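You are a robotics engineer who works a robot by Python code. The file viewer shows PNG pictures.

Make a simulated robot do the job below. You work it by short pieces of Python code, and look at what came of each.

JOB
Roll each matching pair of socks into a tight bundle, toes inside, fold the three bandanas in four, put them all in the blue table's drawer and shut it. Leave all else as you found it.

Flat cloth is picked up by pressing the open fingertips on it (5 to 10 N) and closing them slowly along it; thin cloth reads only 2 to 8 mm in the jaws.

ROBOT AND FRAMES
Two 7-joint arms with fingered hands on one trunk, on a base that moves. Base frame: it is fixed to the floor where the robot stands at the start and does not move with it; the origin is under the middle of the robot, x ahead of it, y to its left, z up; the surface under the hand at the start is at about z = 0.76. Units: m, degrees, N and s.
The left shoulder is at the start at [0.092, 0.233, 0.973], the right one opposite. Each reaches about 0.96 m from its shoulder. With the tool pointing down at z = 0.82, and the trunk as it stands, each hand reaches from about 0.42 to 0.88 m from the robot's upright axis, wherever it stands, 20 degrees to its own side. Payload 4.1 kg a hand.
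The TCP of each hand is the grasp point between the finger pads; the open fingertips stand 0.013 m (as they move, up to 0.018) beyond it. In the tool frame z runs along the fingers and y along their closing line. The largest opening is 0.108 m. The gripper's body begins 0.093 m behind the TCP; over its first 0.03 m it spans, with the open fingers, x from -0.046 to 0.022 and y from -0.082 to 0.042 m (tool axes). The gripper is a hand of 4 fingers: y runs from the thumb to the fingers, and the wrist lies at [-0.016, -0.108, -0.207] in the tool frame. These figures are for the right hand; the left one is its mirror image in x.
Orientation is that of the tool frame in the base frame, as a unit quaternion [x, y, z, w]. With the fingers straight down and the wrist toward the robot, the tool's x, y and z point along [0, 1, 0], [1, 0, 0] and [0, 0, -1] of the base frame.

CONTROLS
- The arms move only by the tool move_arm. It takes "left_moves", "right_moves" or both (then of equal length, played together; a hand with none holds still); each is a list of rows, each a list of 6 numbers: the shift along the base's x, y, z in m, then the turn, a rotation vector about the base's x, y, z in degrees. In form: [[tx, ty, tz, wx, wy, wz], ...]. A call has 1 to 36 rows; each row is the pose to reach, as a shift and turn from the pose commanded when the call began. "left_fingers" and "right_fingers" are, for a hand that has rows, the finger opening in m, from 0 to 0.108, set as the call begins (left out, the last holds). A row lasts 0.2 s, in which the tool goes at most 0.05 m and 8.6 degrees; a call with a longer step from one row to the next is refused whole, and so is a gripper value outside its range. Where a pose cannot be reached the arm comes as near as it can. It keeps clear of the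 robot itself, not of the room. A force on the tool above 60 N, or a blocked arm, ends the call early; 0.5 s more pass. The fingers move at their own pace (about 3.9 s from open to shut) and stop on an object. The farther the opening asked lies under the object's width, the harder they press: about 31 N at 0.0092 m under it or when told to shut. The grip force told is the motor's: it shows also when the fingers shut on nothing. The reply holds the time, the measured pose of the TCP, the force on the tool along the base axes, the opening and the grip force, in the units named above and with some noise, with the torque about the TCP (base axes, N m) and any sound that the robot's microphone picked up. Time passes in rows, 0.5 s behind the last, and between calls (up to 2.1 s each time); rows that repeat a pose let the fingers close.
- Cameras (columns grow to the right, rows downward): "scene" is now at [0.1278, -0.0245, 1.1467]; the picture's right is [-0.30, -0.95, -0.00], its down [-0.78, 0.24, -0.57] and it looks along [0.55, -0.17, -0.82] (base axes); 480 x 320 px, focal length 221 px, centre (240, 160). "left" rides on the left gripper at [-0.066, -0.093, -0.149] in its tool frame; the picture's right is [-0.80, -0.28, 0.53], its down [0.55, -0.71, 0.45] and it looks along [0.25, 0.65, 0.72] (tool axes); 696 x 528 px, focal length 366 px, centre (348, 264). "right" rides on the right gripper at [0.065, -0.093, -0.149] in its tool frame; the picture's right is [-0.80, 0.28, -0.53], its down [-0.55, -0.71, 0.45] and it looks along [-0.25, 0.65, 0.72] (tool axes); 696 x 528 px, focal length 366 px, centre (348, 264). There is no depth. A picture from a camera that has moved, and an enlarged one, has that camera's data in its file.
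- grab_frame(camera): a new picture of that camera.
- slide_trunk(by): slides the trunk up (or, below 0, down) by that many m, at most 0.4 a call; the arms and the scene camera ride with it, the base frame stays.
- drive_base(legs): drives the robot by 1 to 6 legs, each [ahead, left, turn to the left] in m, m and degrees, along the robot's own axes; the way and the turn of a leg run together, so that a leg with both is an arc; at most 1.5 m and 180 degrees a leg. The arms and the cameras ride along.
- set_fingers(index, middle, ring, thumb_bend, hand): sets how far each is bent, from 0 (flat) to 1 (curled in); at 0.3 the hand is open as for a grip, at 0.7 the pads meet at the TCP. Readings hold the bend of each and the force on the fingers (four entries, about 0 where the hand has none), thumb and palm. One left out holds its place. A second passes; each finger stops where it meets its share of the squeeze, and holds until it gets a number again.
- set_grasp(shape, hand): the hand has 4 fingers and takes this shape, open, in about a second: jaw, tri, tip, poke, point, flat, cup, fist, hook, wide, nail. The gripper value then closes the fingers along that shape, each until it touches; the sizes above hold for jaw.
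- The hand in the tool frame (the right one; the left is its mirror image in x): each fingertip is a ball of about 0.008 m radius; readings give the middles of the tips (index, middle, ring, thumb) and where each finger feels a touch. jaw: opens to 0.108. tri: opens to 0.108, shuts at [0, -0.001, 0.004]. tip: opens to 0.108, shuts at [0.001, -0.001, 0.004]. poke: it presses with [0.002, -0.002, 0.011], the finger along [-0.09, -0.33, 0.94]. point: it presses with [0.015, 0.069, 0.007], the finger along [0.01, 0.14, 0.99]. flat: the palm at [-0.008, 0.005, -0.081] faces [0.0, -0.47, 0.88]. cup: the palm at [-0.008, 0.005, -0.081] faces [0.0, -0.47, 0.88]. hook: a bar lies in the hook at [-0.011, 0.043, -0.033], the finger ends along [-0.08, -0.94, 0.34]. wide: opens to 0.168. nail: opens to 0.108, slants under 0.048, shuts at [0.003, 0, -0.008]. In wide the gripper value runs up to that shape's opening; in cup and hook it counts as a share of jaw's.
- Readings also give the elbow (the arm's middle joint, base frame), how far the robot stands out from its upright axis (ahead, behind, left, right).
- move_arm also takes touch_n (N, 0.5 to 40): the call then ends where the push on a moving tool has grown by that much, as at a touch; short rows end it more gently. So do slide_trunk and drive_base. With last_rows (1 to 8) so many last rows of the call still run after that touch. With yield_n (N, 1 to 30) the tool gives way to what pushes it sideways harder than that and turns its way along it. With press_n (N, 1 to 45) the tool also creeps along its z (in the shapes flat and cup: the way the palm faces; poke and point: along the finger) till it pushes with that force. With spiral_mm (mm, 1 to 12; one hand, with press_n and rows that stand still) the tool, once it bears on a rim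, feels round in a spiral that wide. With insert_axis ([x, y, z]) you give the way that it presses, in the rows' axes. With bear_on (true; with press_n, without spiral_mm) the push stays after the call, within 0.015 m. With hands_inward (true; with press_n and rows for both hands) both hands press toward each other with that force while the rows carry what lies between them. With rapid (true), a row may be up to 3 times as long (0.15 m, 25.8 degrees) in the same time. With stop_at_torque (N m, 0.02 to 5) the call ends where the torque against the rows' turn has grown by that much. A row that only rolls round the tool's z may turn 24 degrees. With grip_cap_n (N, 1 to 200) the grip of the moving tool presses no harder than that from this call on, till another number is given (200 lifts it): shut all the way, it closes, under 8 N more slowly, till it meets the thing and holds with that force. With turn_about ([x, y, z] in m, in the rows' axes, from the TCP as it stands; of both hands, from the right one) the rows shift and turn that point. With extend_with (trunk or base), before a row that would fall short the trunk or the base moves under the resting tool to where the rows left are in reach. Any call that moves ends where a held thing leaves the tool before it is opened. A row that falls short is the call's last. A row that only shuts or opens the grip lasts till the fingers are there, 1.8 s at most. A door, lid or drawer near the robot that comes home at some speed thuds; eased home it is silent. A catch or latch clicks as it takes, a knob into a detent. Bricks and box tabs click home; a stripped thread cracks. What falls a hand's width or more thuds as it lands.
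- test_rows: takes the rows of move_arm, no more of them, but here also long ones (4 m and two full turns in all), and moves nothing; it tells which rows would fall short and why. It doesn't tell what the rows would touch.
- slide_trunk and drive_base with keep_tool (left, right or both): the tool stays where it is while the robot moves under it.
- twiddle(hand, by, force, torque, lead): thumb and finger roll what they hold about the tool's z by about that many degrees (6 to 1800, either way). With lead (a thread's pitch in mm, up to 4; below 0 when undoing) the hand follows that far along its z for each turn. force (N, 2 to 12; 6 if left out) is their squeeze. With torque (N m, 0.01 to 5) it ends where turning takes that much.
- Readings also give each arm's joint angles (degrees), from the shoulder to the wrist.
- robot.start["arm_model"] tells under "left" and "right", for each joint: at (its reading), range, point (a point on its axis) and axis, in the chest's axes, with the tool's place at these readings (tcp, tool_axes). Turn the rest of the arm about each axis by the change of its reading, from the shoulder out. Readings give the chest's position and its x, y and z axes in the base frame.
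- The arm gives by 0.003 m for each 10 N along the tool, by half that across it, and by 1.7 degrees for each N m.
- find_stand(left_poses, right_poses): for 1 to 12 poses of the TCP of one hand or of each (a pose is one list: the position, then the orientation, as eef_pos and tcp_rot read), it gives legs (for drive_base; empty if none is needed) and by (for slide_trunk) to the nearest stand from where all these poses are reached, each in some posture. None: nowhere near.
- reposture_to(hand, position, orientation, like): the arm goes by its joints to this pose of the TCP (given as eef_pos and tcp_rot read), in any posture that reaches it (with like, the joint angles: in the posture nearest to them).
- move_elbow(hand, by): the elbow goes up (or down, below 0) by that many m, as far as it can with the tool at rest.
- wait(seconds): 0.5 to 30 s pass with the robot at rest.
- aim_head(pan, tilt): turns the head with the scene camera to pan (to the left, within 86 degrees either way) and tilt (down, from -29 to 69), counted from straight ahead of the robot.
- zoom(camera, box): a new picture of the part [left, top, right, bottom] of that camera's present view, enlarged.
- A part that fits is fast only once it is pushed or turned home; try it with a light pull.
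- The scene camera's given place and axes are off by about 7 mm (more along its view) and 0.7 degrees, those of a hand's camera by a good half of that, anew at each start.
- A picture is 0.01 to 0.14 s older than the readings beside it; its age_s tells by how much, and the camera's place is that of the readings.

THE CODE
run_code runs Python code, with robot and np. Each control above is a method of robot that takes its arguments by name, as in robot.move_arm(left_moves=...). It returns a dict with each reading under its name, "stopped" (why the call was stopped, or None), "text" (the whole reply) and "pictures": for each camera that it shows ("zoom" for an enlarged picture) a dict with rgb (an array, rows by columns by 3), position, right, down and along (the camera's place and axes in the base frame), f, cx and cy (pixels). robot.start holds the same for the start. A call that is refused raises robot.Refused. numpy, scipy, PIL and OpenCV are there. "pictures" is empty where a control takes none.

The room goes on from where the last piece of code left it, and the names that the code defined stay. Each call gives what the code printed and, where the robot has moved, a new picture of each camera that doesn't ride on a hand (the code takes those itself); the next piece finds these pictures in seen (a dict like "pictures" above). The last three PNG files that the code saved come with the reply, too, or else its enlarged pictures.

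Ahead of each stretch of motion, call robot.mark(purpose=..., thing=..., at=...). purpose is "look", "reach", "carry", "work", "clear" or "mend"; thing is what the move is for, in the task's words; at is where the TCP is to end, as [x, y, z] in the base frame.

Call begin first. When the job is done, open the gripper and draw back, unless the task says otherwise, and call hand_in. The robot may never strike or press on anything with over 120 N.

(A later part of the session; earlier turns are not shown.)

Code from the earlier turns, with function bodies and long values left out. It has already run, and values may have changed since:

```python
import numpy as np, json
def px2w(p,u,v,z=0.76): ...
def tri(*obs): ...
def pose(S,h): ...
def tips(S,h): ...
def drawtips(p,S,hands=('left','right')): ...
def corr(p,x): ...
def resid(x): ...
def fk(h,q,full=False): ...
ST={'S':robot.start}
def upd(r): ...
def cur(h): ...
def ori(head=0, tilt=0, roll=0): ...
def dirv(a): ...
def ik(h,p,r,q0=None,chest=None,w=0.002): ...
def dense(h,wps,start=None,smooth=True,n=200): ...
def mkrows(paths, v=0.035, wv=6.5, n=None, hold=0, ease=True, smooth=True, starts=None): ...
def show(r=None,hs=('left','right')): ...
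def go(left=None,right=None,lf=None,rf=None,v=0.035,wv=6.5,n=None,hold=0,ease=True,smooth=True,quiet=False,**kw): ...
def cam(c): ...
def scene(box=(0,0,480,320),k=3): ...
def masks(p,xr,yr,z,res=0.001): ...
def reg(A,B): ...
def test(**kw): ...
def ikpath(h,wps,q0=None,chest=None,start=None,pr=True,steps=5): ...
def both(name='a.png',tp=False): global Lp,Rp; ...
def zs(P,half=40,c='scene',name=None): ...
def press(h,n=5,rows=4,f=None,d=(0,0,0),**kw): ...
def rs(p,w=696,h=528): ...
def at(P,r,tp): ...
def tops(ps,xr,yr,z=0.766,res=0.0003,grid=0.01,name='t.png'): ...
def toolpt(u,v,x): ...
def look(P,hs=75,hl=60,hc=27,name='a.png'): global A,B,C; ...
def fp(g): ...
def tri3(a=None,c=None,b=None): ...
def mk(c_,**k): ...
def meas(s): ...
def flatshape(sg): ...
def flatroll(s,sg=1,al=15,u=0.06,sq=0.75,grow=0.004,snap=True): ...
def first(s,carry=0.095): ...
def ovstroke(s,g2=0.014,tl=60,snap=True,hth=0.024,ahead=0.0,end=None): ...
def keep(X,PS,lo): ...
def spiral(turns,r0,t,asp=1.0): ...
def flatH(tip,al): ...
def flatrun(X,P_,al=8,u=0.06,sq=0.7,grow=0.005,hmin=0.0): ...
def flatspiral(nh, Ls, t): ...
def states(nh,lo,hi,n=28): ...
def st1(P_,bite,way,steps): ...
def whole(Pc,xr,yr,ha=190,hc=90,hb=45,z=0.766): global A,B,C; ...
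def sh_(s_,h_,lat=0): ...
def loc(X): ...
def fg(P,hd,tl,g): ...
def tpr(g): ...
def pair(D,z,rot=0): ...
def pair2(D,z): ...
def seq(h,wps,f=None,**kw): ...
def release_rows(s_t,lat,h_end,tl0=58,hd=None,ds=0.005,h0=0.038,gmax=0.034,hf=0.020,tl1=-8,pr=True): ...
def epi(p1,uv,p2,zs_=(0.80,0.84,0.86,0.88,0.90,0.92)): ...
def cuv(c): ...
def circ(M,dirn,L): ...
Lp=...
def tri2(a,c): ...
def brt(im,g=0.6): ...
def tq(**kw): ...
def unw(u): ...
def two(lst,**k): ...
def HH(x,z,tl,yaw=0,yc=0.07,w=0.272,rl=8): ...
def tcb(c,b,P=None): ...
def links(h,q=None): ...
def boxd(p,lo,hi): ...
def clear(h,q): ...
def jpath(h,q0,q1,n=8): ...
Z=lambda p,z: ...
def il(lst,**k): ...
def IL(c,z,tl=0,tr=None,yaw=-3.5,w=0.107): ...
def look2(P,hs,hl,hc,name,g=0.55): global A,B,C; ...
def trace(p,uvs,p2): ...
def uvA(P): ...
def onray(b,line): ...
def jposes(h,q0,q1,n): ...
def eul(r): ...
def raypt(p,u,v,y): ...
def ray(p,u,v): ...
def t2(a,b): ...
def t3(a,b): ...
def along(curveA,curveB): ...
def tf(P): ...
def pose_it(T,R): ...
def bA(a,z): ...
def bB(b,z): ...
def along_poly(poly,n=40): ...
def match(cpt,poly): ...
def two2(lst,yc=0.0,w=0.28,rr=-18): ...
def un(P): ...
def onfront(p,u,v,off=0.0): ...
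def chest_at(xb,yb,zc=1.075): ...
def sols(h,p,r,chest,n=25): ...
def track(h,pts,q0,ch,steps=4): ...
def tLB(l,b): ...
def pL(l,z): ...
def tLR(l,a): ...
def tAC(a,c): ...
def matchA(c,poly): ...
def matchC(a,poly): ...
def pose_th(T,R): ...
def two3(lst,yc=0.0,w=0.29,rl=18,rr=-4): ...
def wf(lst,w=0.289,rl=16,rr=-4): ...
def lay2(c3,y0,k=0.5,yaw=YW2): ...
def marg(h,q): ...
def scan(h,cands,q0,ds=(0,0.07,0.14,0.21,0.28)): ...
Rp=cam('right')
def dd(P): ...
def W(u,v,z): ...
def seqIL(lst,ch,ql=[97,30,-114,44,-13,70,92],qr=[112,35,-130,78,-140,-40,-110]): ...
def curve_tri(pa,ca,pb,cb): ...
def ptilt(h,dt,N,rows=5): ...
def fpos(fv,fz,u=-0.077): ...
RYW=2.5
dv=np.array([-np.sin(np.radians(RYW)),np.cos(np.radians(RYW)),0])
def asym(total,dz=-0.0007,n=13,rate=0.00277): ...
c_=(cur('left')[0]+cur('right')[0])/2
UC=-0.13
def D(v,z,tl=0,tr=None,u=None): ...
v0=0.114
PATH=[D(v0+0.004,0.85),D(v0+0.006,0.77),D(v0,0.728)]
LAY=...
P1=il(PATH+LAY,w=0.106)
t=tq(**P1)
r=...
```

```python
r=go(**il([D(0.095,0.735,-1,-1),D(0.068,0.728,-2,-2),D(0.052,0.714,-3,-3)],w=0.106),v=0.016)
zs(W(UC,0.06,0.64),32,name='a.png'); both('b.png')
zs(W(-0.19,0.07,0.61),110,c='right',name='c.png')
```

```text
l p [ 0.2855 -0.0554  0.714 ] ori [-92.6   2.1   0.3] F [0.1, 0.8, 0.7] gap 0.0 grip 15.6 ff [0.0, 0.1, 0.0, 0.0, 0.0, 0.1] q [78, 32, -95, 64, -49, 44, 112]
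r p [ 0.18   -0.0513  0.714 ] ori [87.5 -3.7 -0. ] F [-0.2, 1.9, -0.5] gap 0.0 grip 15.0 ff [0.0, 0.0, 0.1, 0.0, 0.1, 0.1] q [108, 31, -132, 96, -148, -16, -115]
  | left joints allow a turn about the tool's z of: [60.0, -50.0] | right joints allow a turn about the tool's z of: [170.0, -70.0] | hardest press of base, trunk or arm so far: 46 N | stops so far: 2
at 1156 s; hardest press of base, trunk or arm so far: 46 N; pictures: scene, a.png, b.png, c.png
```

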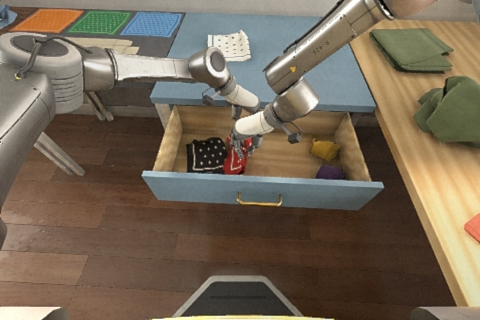

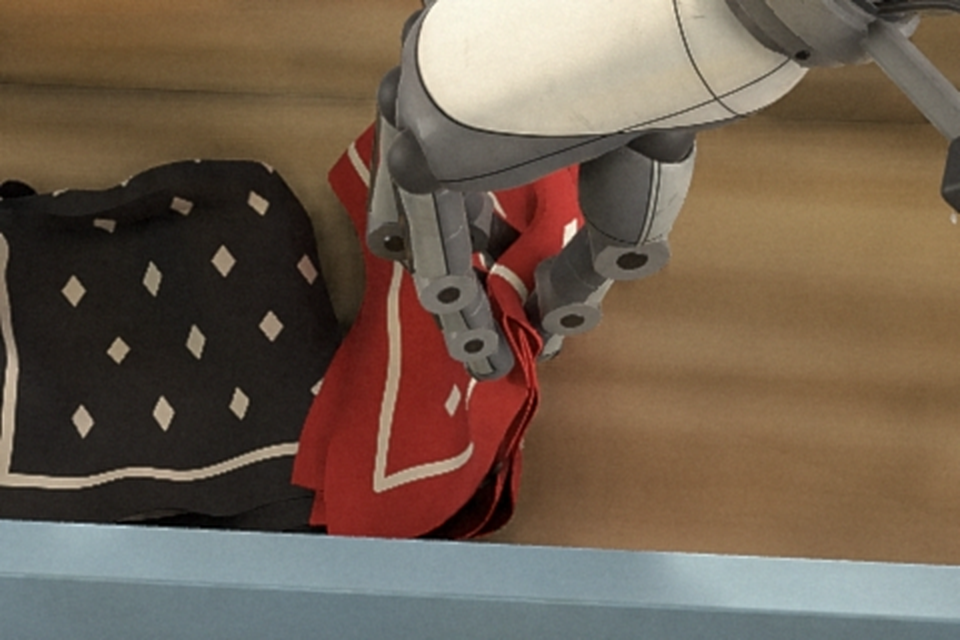

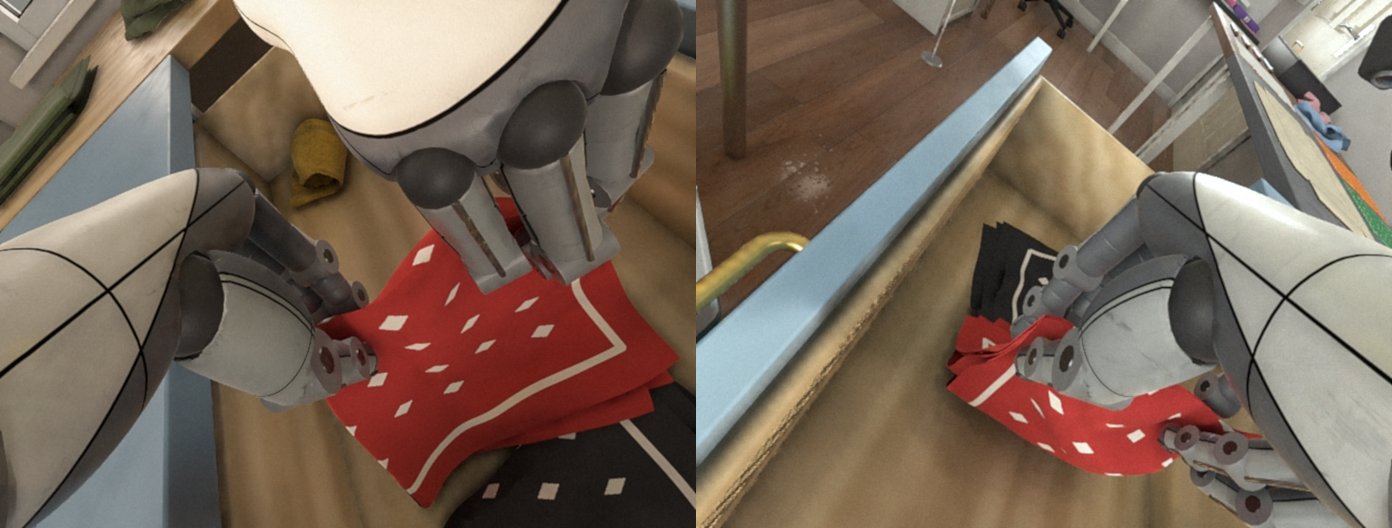

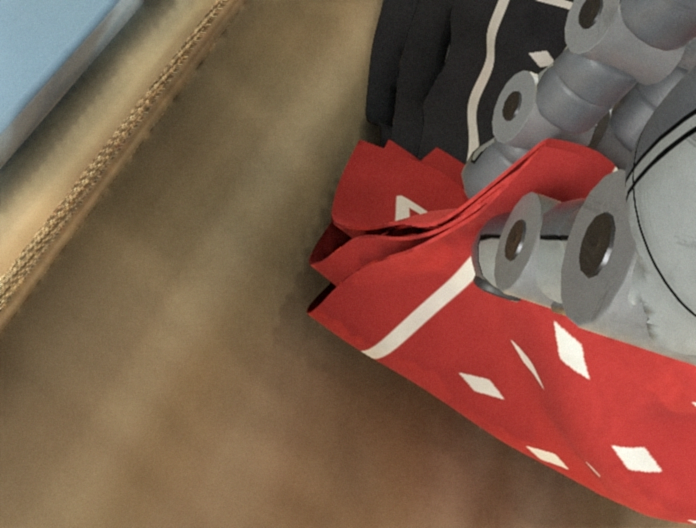

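```python
P1=il([D(0.025,0.692,-6,-6),D(-0.005,0.664,-9,-9),D(-0.03,0.636,-12,-12),D(-0.045,0.617,-14,-14)],w=0.106); t=tq(**P1); print(t[:100])
if t.startswith('every'):
    r=go(**P1,v=0.017)
    zs(W(UC,0.02,0.61),32,name='a.png'); both('b.png')
    zs(W(-0.19,0.02,0.60),130,c='right',name='c.png')
```

```text
every row is in reach
left fingertips at the last pose, as now bent (base frame): [[0.271, -0.157, 0
l p [ 0.2808 -0.1528  0.617 ] ori [-92.2  13.   -0.1] F [0.0, 0.8, 1.7] gap 0.0 grip 15.4 ff [0.0, 0.0, 0.0, 0.0, 0.0, 0.1] q [77, 8, -104, 37, -50, 47, 116]
r p [ 0.1746 -0.1483  0.6166] ori [ 87.4 -15.6   0.2] F [-1.4, 1.5, -0.2] gap 0.0 grip 14.9 ff [0.0, 0.1, 0.0, 0.0, 0.0, 0.1] q [85, 43, -126, 86, -150, -28, -135]
  | left joints allow a turn about the tool's z of: [10.0, -30.0] | right joints allow a turn about the tool's z of: [180.0, -60.0] | hardest press of base, trunk or arm so far: 46 N | stops so far: 2
at 1160 s; hardest press of base, trunk or arm so far: 46 N; pictures: scene, a.png, b.png, c.png
```

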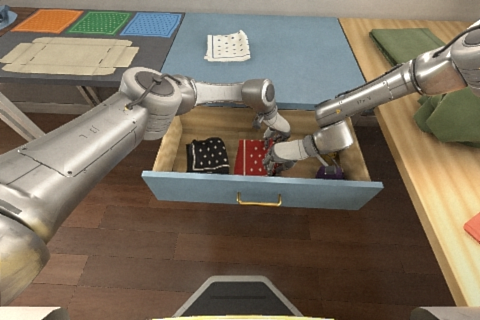

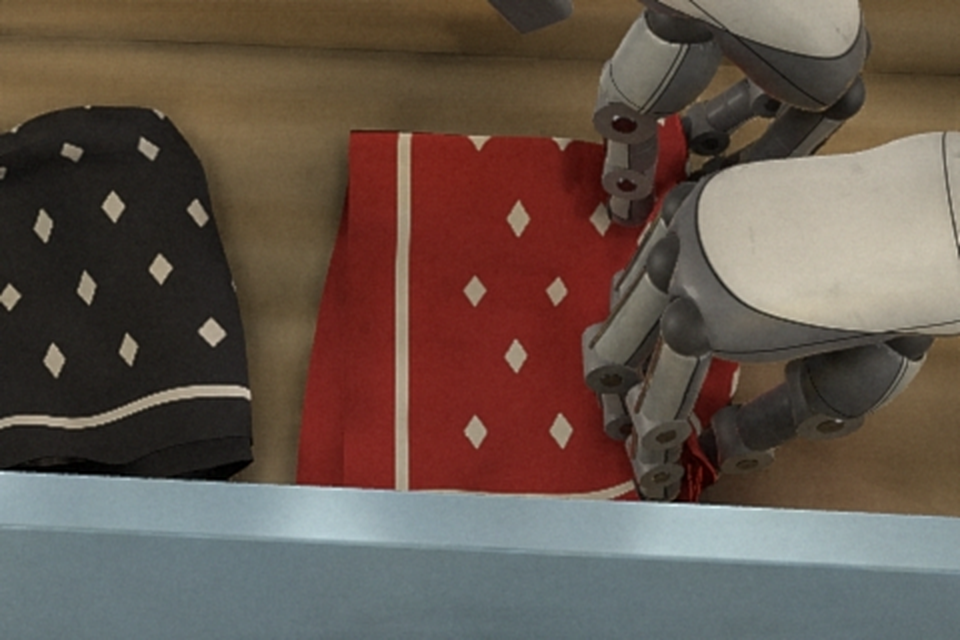

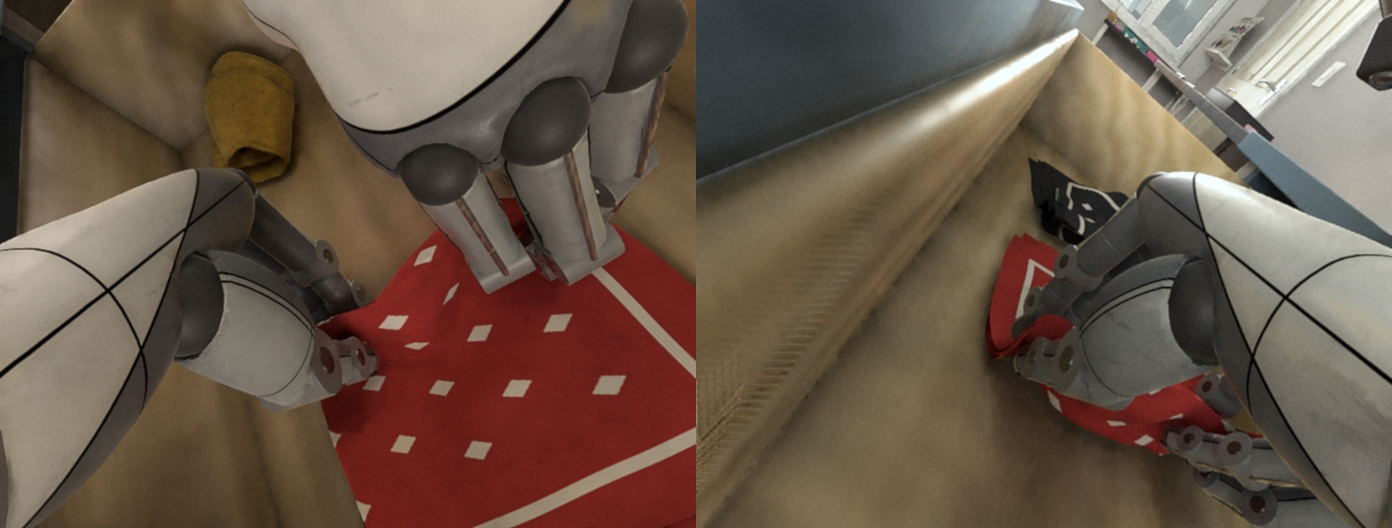

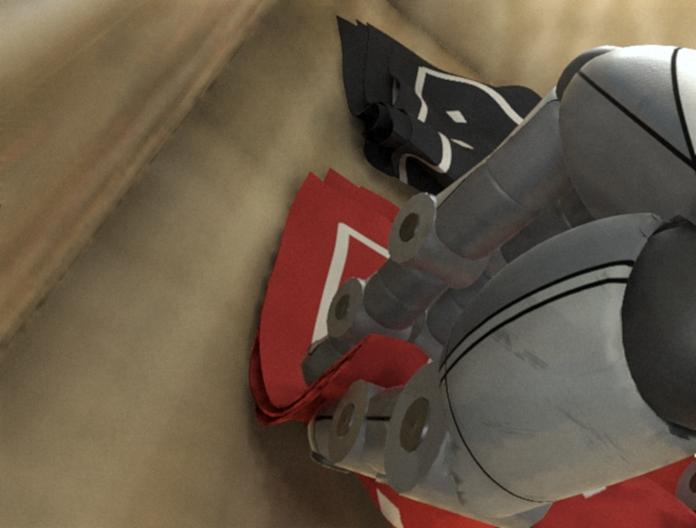

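```python
robot.mark(purpose="clear",thing="red bandana",at=list(W(UC-0.053,-0.10,0.74)))
r=go(**il([D(-0.053,0.618,-14,-14)],w=0.106),lf=0.032,rf=0.032,n=6,ease=False,quiet=True)
P1=il([D(-0.075,0.624,-12,-12),D(-0.092,0.65,-8,-8),D(-0.09,0.75,-2,-2)],w=0.106); t=tq(**P1); print(t[:100])
if t.startswith('every'):
    r=go(**P1,v=0.018)
    Zs=zs(W(UC,0.0,0.61),30,name='a.png'); both('b.png')
    Zr=zs(W(-0.19,0.0,0.60),100,c='right',name='c.png')
```

```text
every row is in reach
left fingertips at the last pose, as now bent (base frame): [[0.269, -0.221, 0
l p [ 0.2797 -0.1975  0.7502] ori [-92.3   1.    0.3] F [0.7, 1.5, 0.1] gap 0.0316 grip 0.0 ff [0.0, 0.1, 0.0, 0.0, 0.0, 0.1] q [84, 16, -95, 53, -48, 45, 120]
r p [ 0.1733 -0.1931  0.7505] ori [87.6 -3.2 -0. ] F [-0.3, 1.9, -1.9] gap 0.0308 grip 0.0 ff [0.0, 0.0, 0.0, 0.1, 0.0, 0.1] q [112, 46, -142, 102, -151, -26, -122]
  | left joints allow a turn about the tool's z of: [30.0, -30.0] | right joints allow a turn about the tool's z of: [170.0, -40.0] | hardest press of base, trunk or arm so far: 46 N | stops so far: 2
at 1165 s; hardest press of base, trunk or arm so far: 46 N; pictures: scene, a.png, b.png, c.png
```

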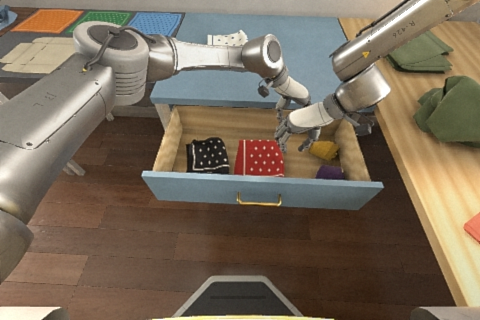

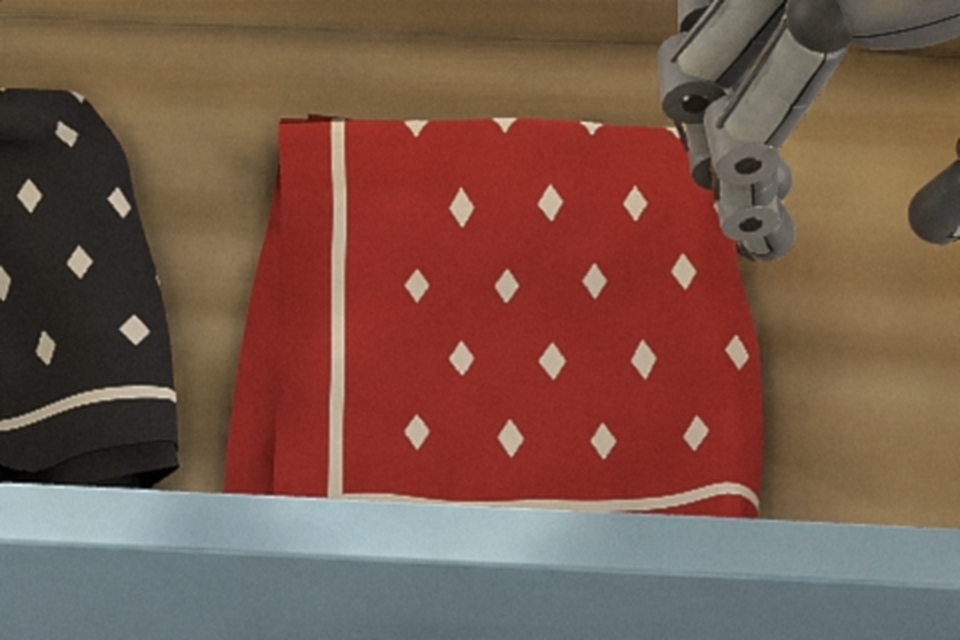

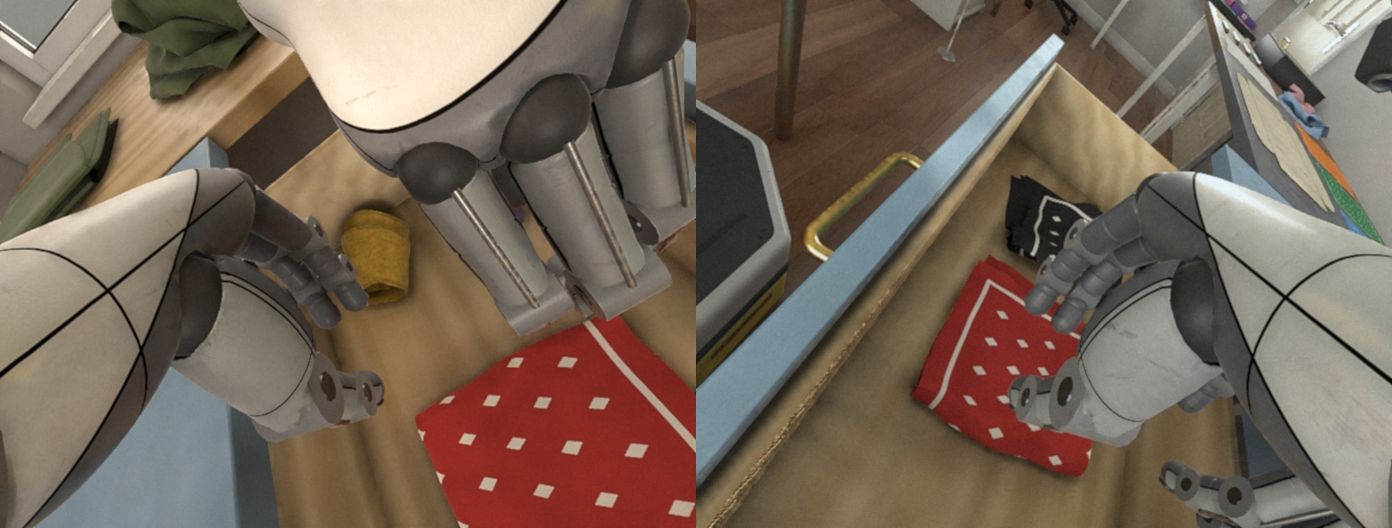

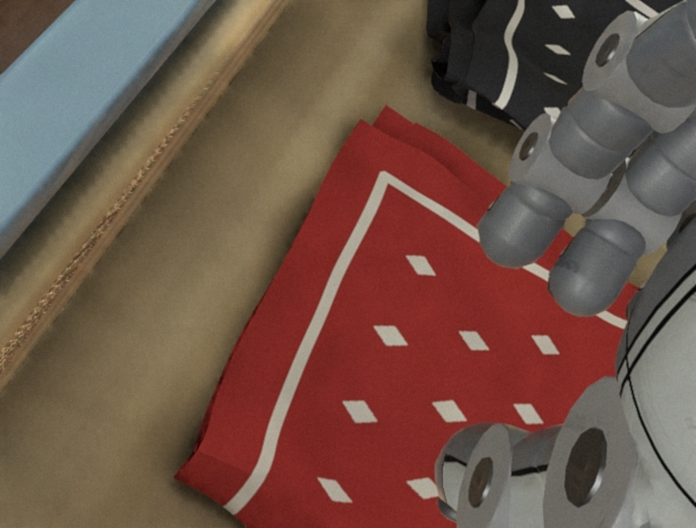

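```python
print('red',dd(px2w(Zr,387,106,0.586)),dd(px2w(Zr,176,478,0.592)),dd(px2w(Lp,416,417,0.595)))
# rebuild the left camera of t=1018 to measure the column's foot
Rt=ori(176.9,45.2,-0.9); P0=np.array([0.0465,-0.0925,0.6508])
pic=dict(position=P0+Rt.apply([-0.066,-0.093,-0.149]),right=Rt.apply([-0.80,-0.28,0.53]),down=Rt.apply([0.55,-0.71,0.45]),along=Rt.apply([0.25,0.65,0.72]),f=366,cx=348,cy=264)
B0=np.array([-0.3052,-0.0725,0])
for z in (0.18,0.22,0.26):
    print(z,'front edge',np.round(px2w(pic,300,226,z)-B0,3),np.round(px2w(pic,420,148,z)-B0,3),'column',[np.round(px2w(pic,u,v,z)-B0,3) for u,v in ((175,74),(248,4))])
for xb in (-0.15,-0.10,-0.07):
    print('base',xb); seqIL([((0.667,-0.02),0.775,-1.4,-0.3,3),((0.667,0.0),0.93,0,0,0)],chest_at(xb,-0.07,1.075),ql=ST['S']['left_joint angles'],qr=ST['S']['right_joint angles'])
track('right',[([0.635,0.03,0.775],ori(90,-1)),([0.46,0.03,0.775],ori(90,-1))],ST['S']['right_joint angles'],chest_at(-0.14,-0.03,1.075))
```

```text
red [-0.2026  0.0865  0.586 ] [-0.2061 -0.0895  0.592 ] [-0.0412 -0.0865  0.595 ]
0.18 front edge [ 0.235 -0.142  0.18 ] [0.26  0.105 0.18 ] column [array([-0.114, -0.152,  0.18 ]), array([-0.105,  0.023,  0.18 ])]
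0.22 front edge [ 0.24 -0.13  0.22] [0.263 0.101 0.22 ] column [array([-0.087, -0.14 ,  0.22 ]), array([-0.079,  0.025,  0.22 ])]
0.26 front edge [ 0.245 -0.118  0.26 ] [0.267 0.097 0.26 ] column [array([-0.06 , -0.127,  0.26 ]), array([-0.053,  0.026,  0.26 ])]
base -0.15
 left
    [ 0.72  -0.017  0.775] [  84   16 -145   14   22   64   82] err 0.047 6.9 elb [0.32 0.16 1.03] wr [0.66 0.1  0.99]
    [0.72 0.   0.93] [  95   21 -145   14   21   76   85] err 0.045 6.7 elb [0.33 0.17 1.11] wr [0.67 0.12 1.13]
 right
    [ 0.614 -0.023  0.775] [  92    0 -143    7 -162  -72  -83] err 0.001 0.2 elb [ 0.31 -0.18  1.05] wr [ 0.63 -0.14  0.98]
    [0.614 0.    0.93 ] [ 110    6 -144   21 -158  -72  -75] err 0.000 0.0 elb [ 0.3  -0.18  1.17] wr [ 0.63 -0.11  1.14]
base -0.1
 left
    [ 0.72  -0.017  0.775] [  84   16 -145   14   20   68   83] err 0.016 2.4 elb [0.37 0.16 1.03] wr [0.71 0.09 0.99]
    [0.72 0.   0.93] [  95   21 -145   14   20   81   87] err 0.014 2.1 elb [0.38 0.17 1.11] wr [0.71 0.11 1.13]
 right
    [ 0.614 -0.023  0.775] [ 105   12 -137   47 -161  -50  -90] err 0.000 0.0 elb [ 0.37 -0.22  1.16] wr [ 0.64 -0.13  0.98]
    [0.614 0.    0.93 ] [ 120   15 -138   51 -160  -56  -79] err 0.000 0.0 elb [ 0.33 -0.21  1.26] wr [ 0.63 -0.11  1.14]
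base -0.07
 left
    [ 0.72  -0.017  0.775] [  81   16 -112   10  -14   72   88] err 0.000 0.0 elb [0.4  0.15 1.01] wr [0.73 0.09 0.98]
    [0.72 0.   0.93] [  93   25 -110   19  -15   80   93] err 0.000 0.0 elb [0.41 0.19 1.11] wr [0.74 0.11 1.14]
 right
    [ 0.614 -0.023  0.775] [ 109   14 -138   58 -158  -44  -93] err 0.000 0.0 elb [ 0.39 -0.23  1.19] wr [ 0.64 -0.13  0.98]
    [0.614 0.    0.93 ] [ 124   17 -139   61 -156  -51  -82] err 0.000 0.0 elb [ 0.35 -0.22  1.29] wr [ 0.63 -0.11  1.14]
    [0.635 0.03  0.775] [  92   -1 -143    7 -162  -69  -80] err 0.006 0.9 elb [ 0.32 -0.14  1.05] wr [ 0.64 -0.08  0.98]
    [0.46  0.03  0.775] [ 117   16 -139   80 -145  -30 -102] err 0.000 0.0 elb [ 0.3  -0.18  1.25] wr [ 0.48 -0.08  0.98]
at 1165 s; hardest press of base, trunk or arm so far: 46 N; pictures: none, as the robot has not moved
```

```python
robot.mark(purpose="reach",thing="white bandana",at=[0.615,-0.03,0.78])
P1=il([((0.25,-0.15),0.83,0,-1,-1.5),((0.345,-0.055),0.875,-1,-1,0)],w=0.106); t=tq(**P1); print(t[:100])
if t.startswith('every'):
    r=go(**P1,lf=0.06,rf=0.06,v=0.04,quiet=True)
    r=upd(robot.drive_base(legs=[[0.302,-0.018,0]])); show(r); print(r['robot x, y, heading'],r['stopped'])
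    both('a.png')
    Sz=zs((0.66,0.02,0.77),34,name='b.png')
    tops([Lp,Rp,Sz],(0.55,0.79),(-0.10,0.14),z=0.770,res=0.0004,grid=0.02,name='c.png')
```

```text
every row is in reach
left fingertips at the last pose, as now bent (base frame): [[0.389, -0.079, 0
l p [ 0.6992 -0.0743  0.8764] ori [-90.2   0.1   0.1] F [-0.8, 0.8, 0.5] gap 0.0573 grip 0.0 ff [0.1, 0.0, 0.0, 0.1, 0.0, 0.1] q [89, 24, -91, 32, -38, 68, 104]
r p [ 0.5943 -0.0739  0.8755] ori [90.1 -1.6  0.1] F [-1.0, 3.1, -0.6] gap 0.0589 grip 0.1 ff [0.0, 0.0, 0.0, 0.0, 0.0, 0.1] q [123, 26, -142, 76, -154, -44, -95]
  | hardest press of base, trunk or arm so far: 46 N | stops so far: 2
[-0.0604, -0.0555, -0.1] None
at 1170 s; hardest press of base, trunk or arm so far: 46 N; pictures: scene, a.png, b.png, c.png
```

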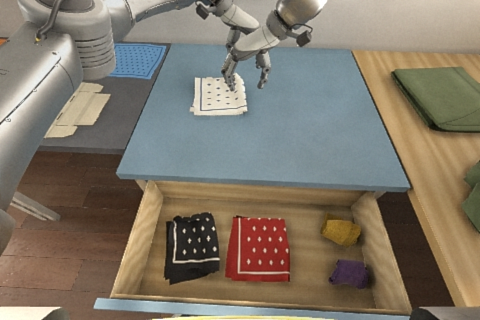

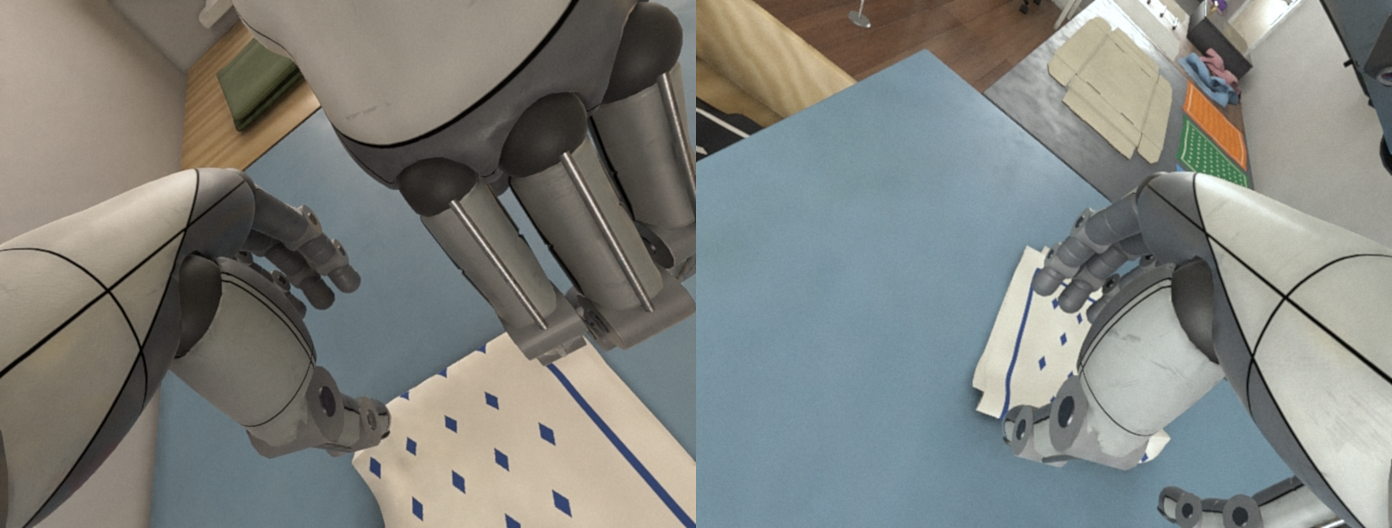

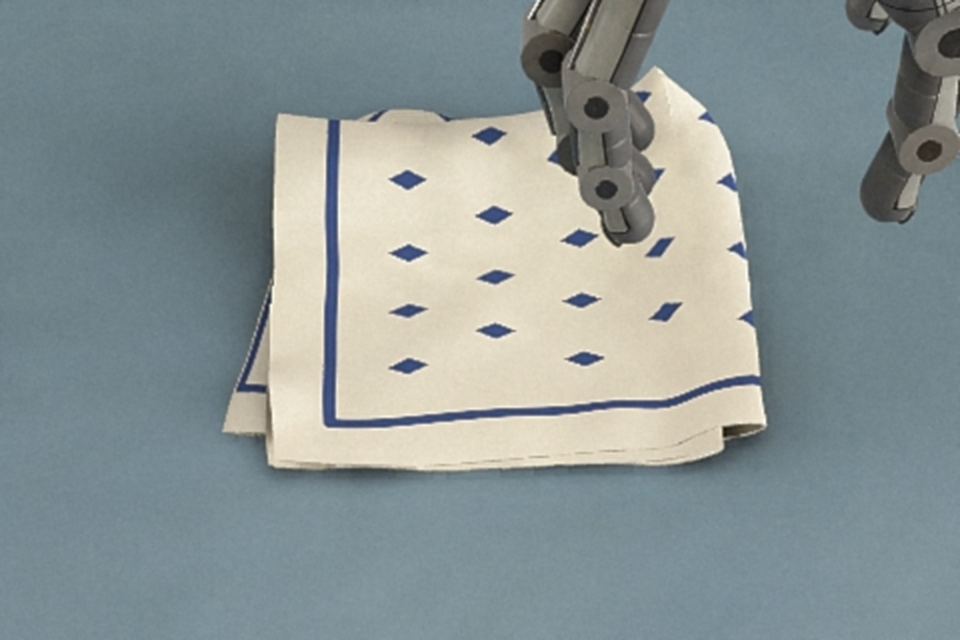

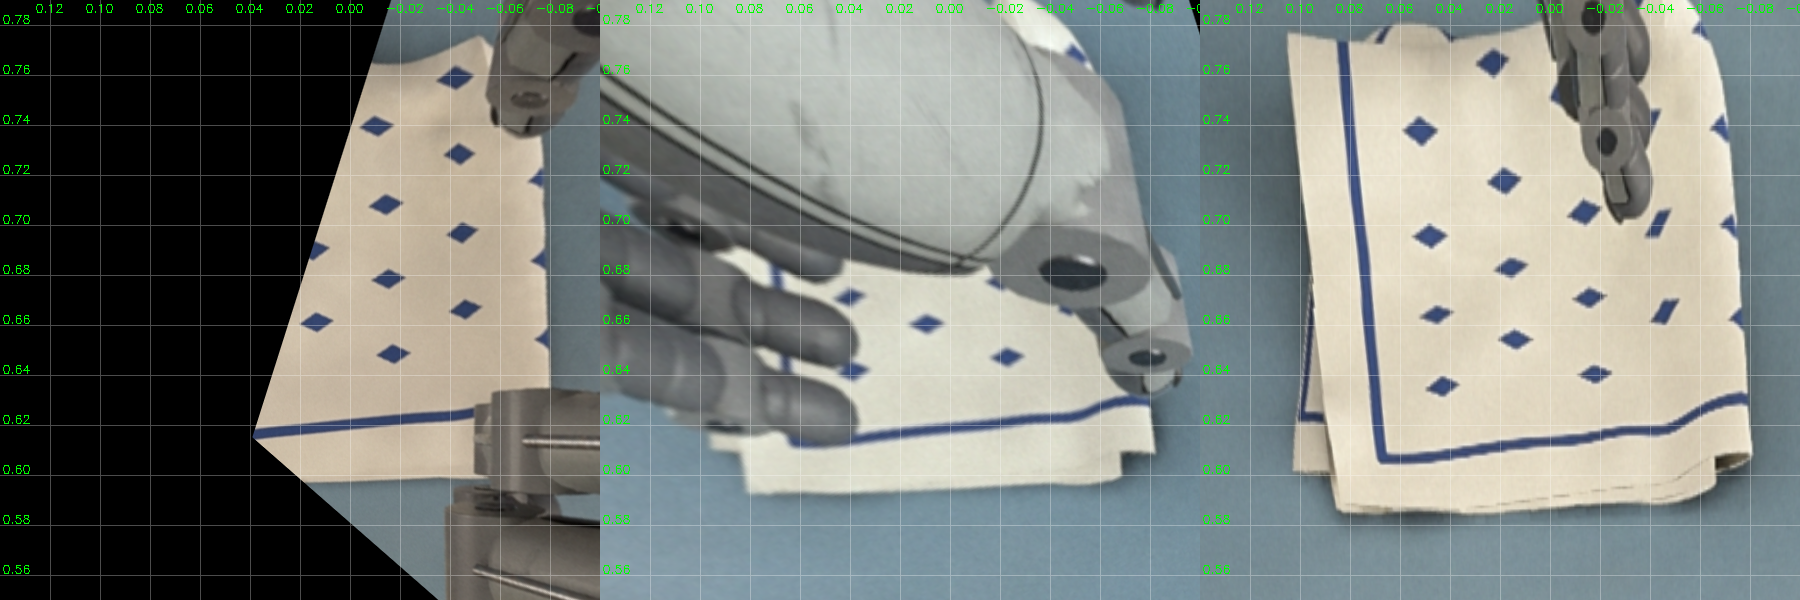

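```python
wc=(0.674,-0.053); WY=3.5; WW=0.104
a=IL(wc,0.80,-1.4,-0.3,WY,WW); b=IL(wc,0.7728,-1.4,-0.3,WY,WW); c=IL((wc[0]-0.0016,wc[1]+0.027),0.7725,-1.4,-0.3,WY,WW); d=IL((0.66,-0.005),0.93,0,0,0,WW)
_=ikpath('left',[a[0],b[0],c[0],d[0]])
print(tq(left=[a[0],b[0],c[0],d[0]],right=[a[1],b[1],c[1],d[1]])[:400])
```

```text
l [ 0.7259 -0.0498  0.8   ] [-86.   0.  -0.] [  83   12 -107    7  -20   73   93] err 0.000 0.0 elb [0.41 0.13 1.02]
l [ 0.7259 -0.0498  0.7728] [-86.   0.  -0.] [  85   12 -143   13   18   68   88] err 0.000 0.0 elb [0.41 0.15 1.02]
l [ 0.7243 -0.0228  0.7725] [-86.   0.  -0.] [  88   18 -138   26   13   62   85] err 0.000 0.0 elb [0.42 0.18 1.06]
l [ 0.712 -0.005  0.93 ] [-90.  -1.   0.] [ 103   29 -135   40   10   67   87] err 0.000 0.0 elb [0.41 0.21 1.18]
every row is in reach
left fingertips at the last pose, as now bent (base frame): [[0.704, -0.042, 0.925], [0.723, -0.042, 0.926], [0.741, -0.043, 0.93], [0.717, 0.033, 0.926]]
right fingertips at the last pose, as now bent (base frame): [[0.599, 0.033, 0.926], [0.618, 0.033, 0.926], [0.636, 0.033, 0.93], [0.612, -0.043, 0.927]]
at 1170 s; hardest press of base, trunk or arm so far: 46 N; pictures: scene
```

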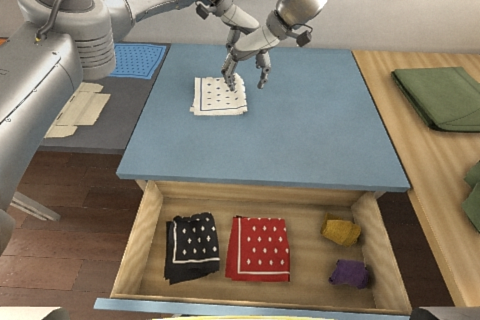

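```python
r=upd(robot.drive_base(legs=[[0.027,0.0,0]])); print(r['robot x, y, heading'],r['stopped'])
wc=(0.676,-0.053); WW=0.105
a=IL(wc,0.80,-1.4,-0.3,WY,WW); b=IL(wc,0.779,-1.4,-0.3,WY,WW)
t=tq(left=[a[0],b[0]],right=[a[1],b[1]]); print(t[:30])
if t.startswith('every') and not r['stopped']:
    r=go(left=[a[0],b[0]],right=[a[1],b[1]],lf=0.063,rf=0.063,v=0.022,quiet=True)
    r=go(left=[(Z(b[0][0],0.7728),b[0][1])],right=[(Z(b[1][0],0.7732),b[1][1])],n=3,hold=2)
    print(np.round(tips(ST['S'],'left'),3),np.round(tips(ST['S'],'right'),3))
    zs((0.65,-0.03,0.775),24,name='a.png'); both('b.png')
```

```text
[-0.0322, -0.0548, 0.0] None
every row is in reach
left fin
l p [ 0.7282 -0.0505  0.7733] ori [-86.6   0.2  -0.1] F [-0.5, 1.1, 3.4] gap 0.0631 grip 0.0 ff [0.0, 0.0, 0.0, 0.0, 0.0, 0.0] q [80, 23, -91, 32, -40, 61, 101]
r p [ 0.6246 -0.0562  0.7748] ori [93.6 -1.6 -0. ] F [-1.7, 2.1, 3.2] gap 0.0616 grip 0.0 ff [0.0, 0.0, 0.0, 0.0, 0.1, 0.0] q [112, 21, -138, 70, -156, -41, -100]
  | left joints allow a turn about the tool's z of: [10.0, -50.0] | right joints allow a turn about the tool's z of: [180.0, -50.0] | hardest press of base, trunk or arm so far: 46 N | stops so far: 2
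[[ 0.722 -0.089  0.77 ]
 [ 0.741 -0.089  0.769]
 [ 0.759 -0.089  0.774]
 [ 0.728 -0.01   0.771]] [[ 0.613 -0.018  0.772]
 [ 0.632 -0.017  0.772]
 [ 0.65  -0.014  0.776]
 [ 0.631 -0.094  0.772]]
at 1175 s; hardest press of base, trunk or arm so far: 46 N; pictures: scene, a.png, b.png
```

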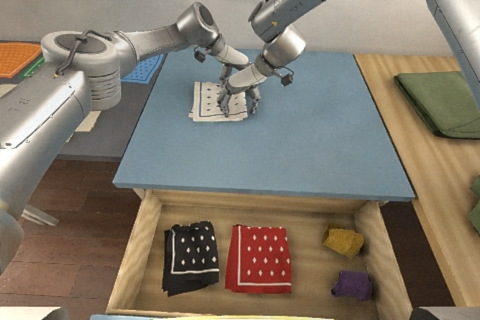

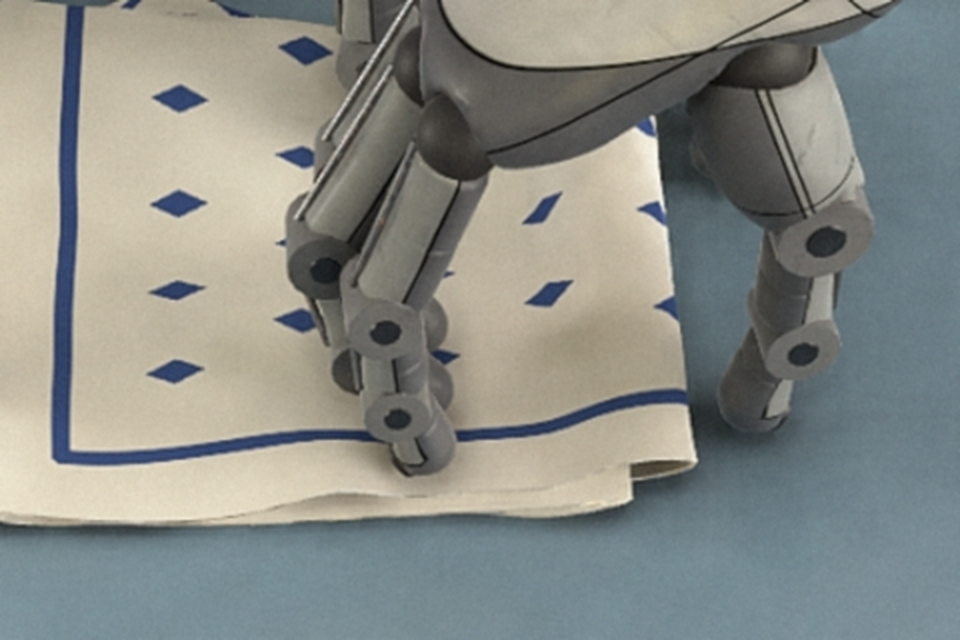

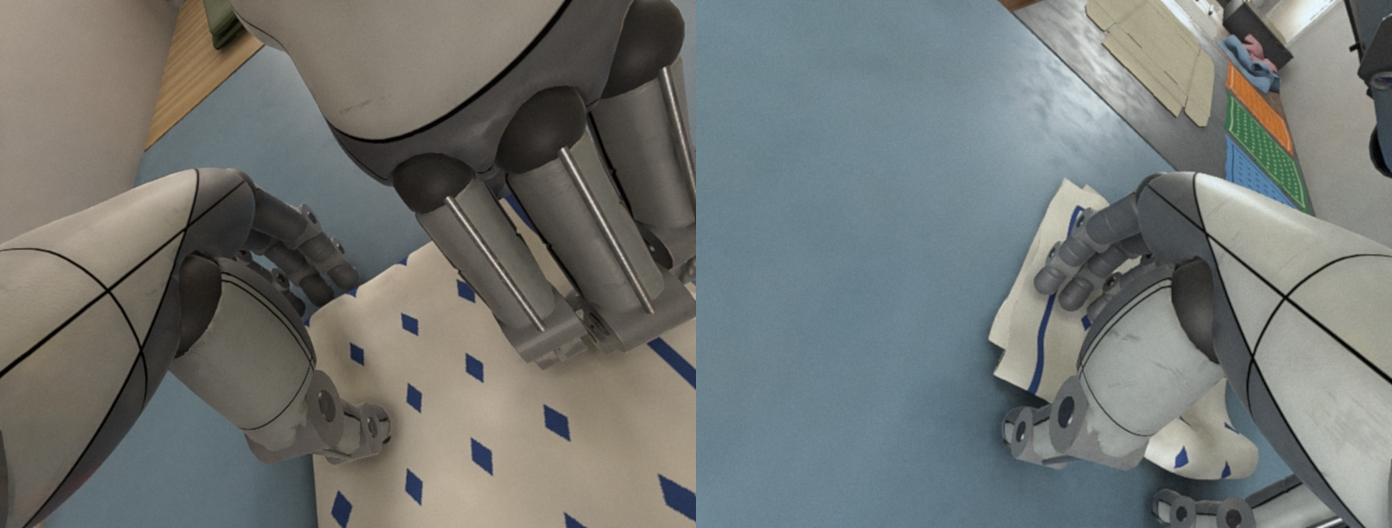

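```python
robot.mark(purpose="work",thing="white bandana",at=[0.623,-0.028,0.774])
dv=np.array([-np.sin(np.radians(WY)),np.cos(np.radians(WY)),0])
r=upd(robot.move_arm(left_moves=asym(0.028,rate=0.003),right_moves=asym(0.028,rate=0.003),left_fingers=0.0,right_fingers=0.0,grip_cap_n=15)); show(r)
print(r['left_fingertips'],r['right_fingertips'])
zs((0.64,-0.015,0.78),24,name='a.png'); both('b.png'); zs((0.61,-0.03,0.775),80,c='right',name='c.png')
```

```text
l p [ 0.7261 -0.0222  0.775 ] ori [-86.6   0.   -0.1] F [-1.1, -1.6, 5.6] gap 0.0 grip 14.7 ff [0.1, 0.0, 0.1, 0.0, 0.1, 0.0] q [80, 27, -90, 36, -40, 61, 101]
r p [ 0.6232 -0.0282  0.7756] ori [93.6 -1.4 -0.2] F [0.7, -0.2, 6.9] gap 0.0043 grip 14.8 ff [0.0, 0.1, 0.0, 0.0, 0.1, 0.0] q [112, 18, -138, 68, -155, -40, -98]
  | left joints allow a turn about the tool's z of: [10.0, -50.0] | right joints allow a turn about the tool's z of: [100.0, -50.0] | hardest press of base, trunk or arm so far: 46 N | stops so far: 2
[[-0.0097, 0.0011, 0.0039], [0.0092, 0.0044, 0.0051], [0.0281, 0.0015, 0.0024], [-0.0001, -0.0139, 0.0053]] [[0.0082, 0.0031, 0.0036], [-0.0101, 0.0083, 0.0039], [-0.0285, 0.001, 0.0014], [-0.0005, -0.0173, 0.0029]]
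at 1179 s; hardest press of base, trunk or arm so far: 46 N; pictures: scene, a.png, b.png, c.png
```

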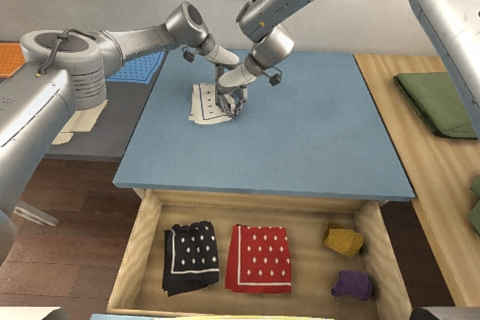

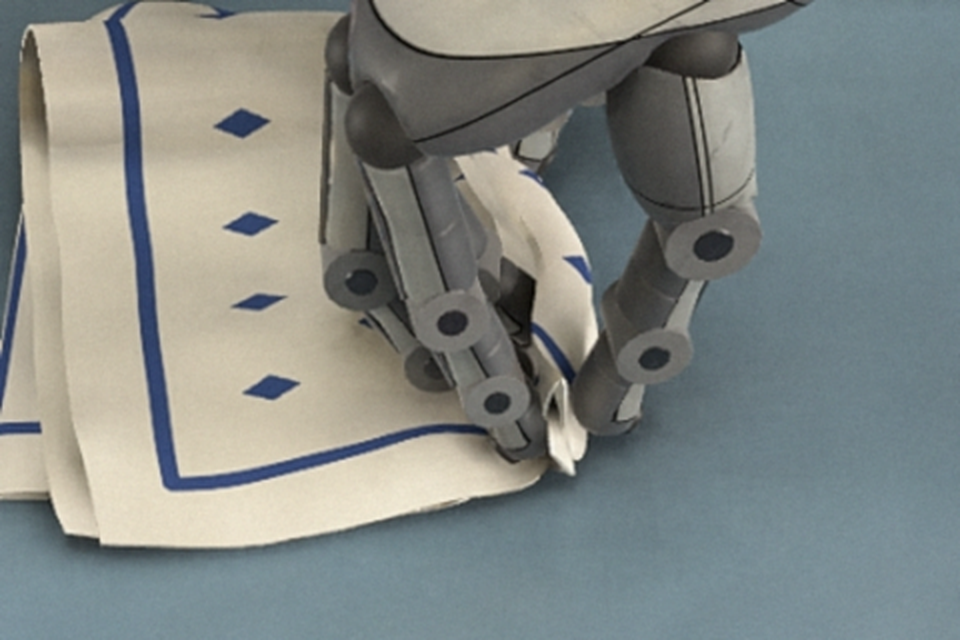

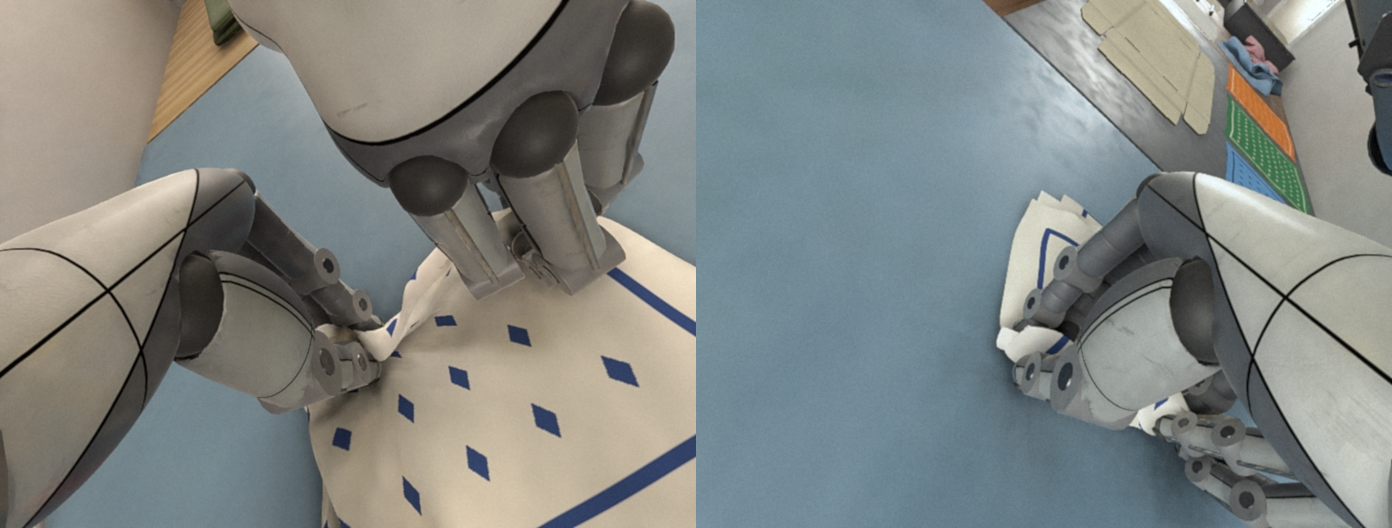

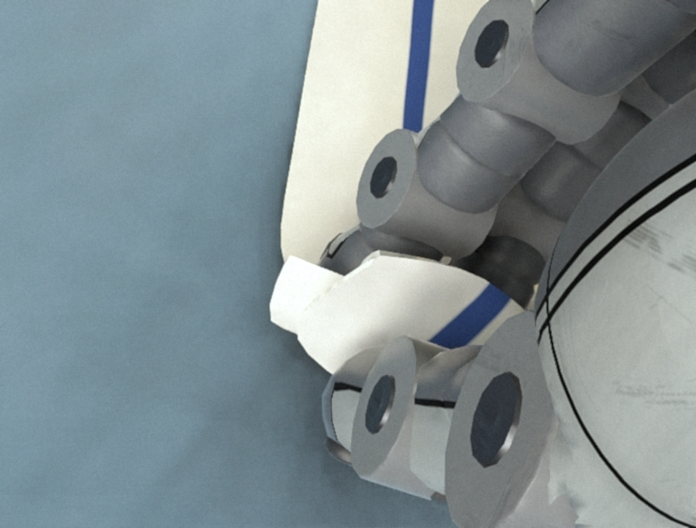

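```python
robot.mark(purpose="carry",thing="white bandana",at=list(W(UC-0.053,-0.13,0.62)))
P1=il([((0.6745,-0.025),0.795,-1,-0.3,3.3),((0.672,-0.014),0.842,0,0,2.5)],w=0.104); print(tq(**P1)[:30])
r=go(**P1,v=0.018)
zs((0.64,0.0,0.81),26,name='a.png'); both('b.png'); zs((0.61,-0.02,0.83),90,c='right',name='c.png')
```

```text
every row is in reach
left fin
l p [ 0.7244 -0.0116  0.839 ] ori [-87.3  -1.    0.1] F [0.7, 0.7, 0.7] gap 0.0 grip 15.2 ff [0.1, 0.1, 0.0, 0.0, 0.1, 0.0] q [84, 32, -89, 42, -40, 63, 104]
r p [ 0.6195 -0.0167  0.8403] ori [92.5 -0.8  0.2] F [-1.3, 2.1, -1.6] gap 0.0 grip 14.9 ff [0.0, 0.0, 0.1, 0.1, 0.1, 0.0] q [120, 19, -139, 71, -155, -42, -93]
  | left joints allow a turn about the tool's z of: [10.0, -50.0] | right joints allow a turn about the tool's z of: [50.0, -60.0] | hardest press of base, trunk or arm so far: 46 N | stops so far: 2
at 1181 s; hardest press of base, trunk or arm so far: 46 N; pictures: scene, a.png, b.png, c.png
```

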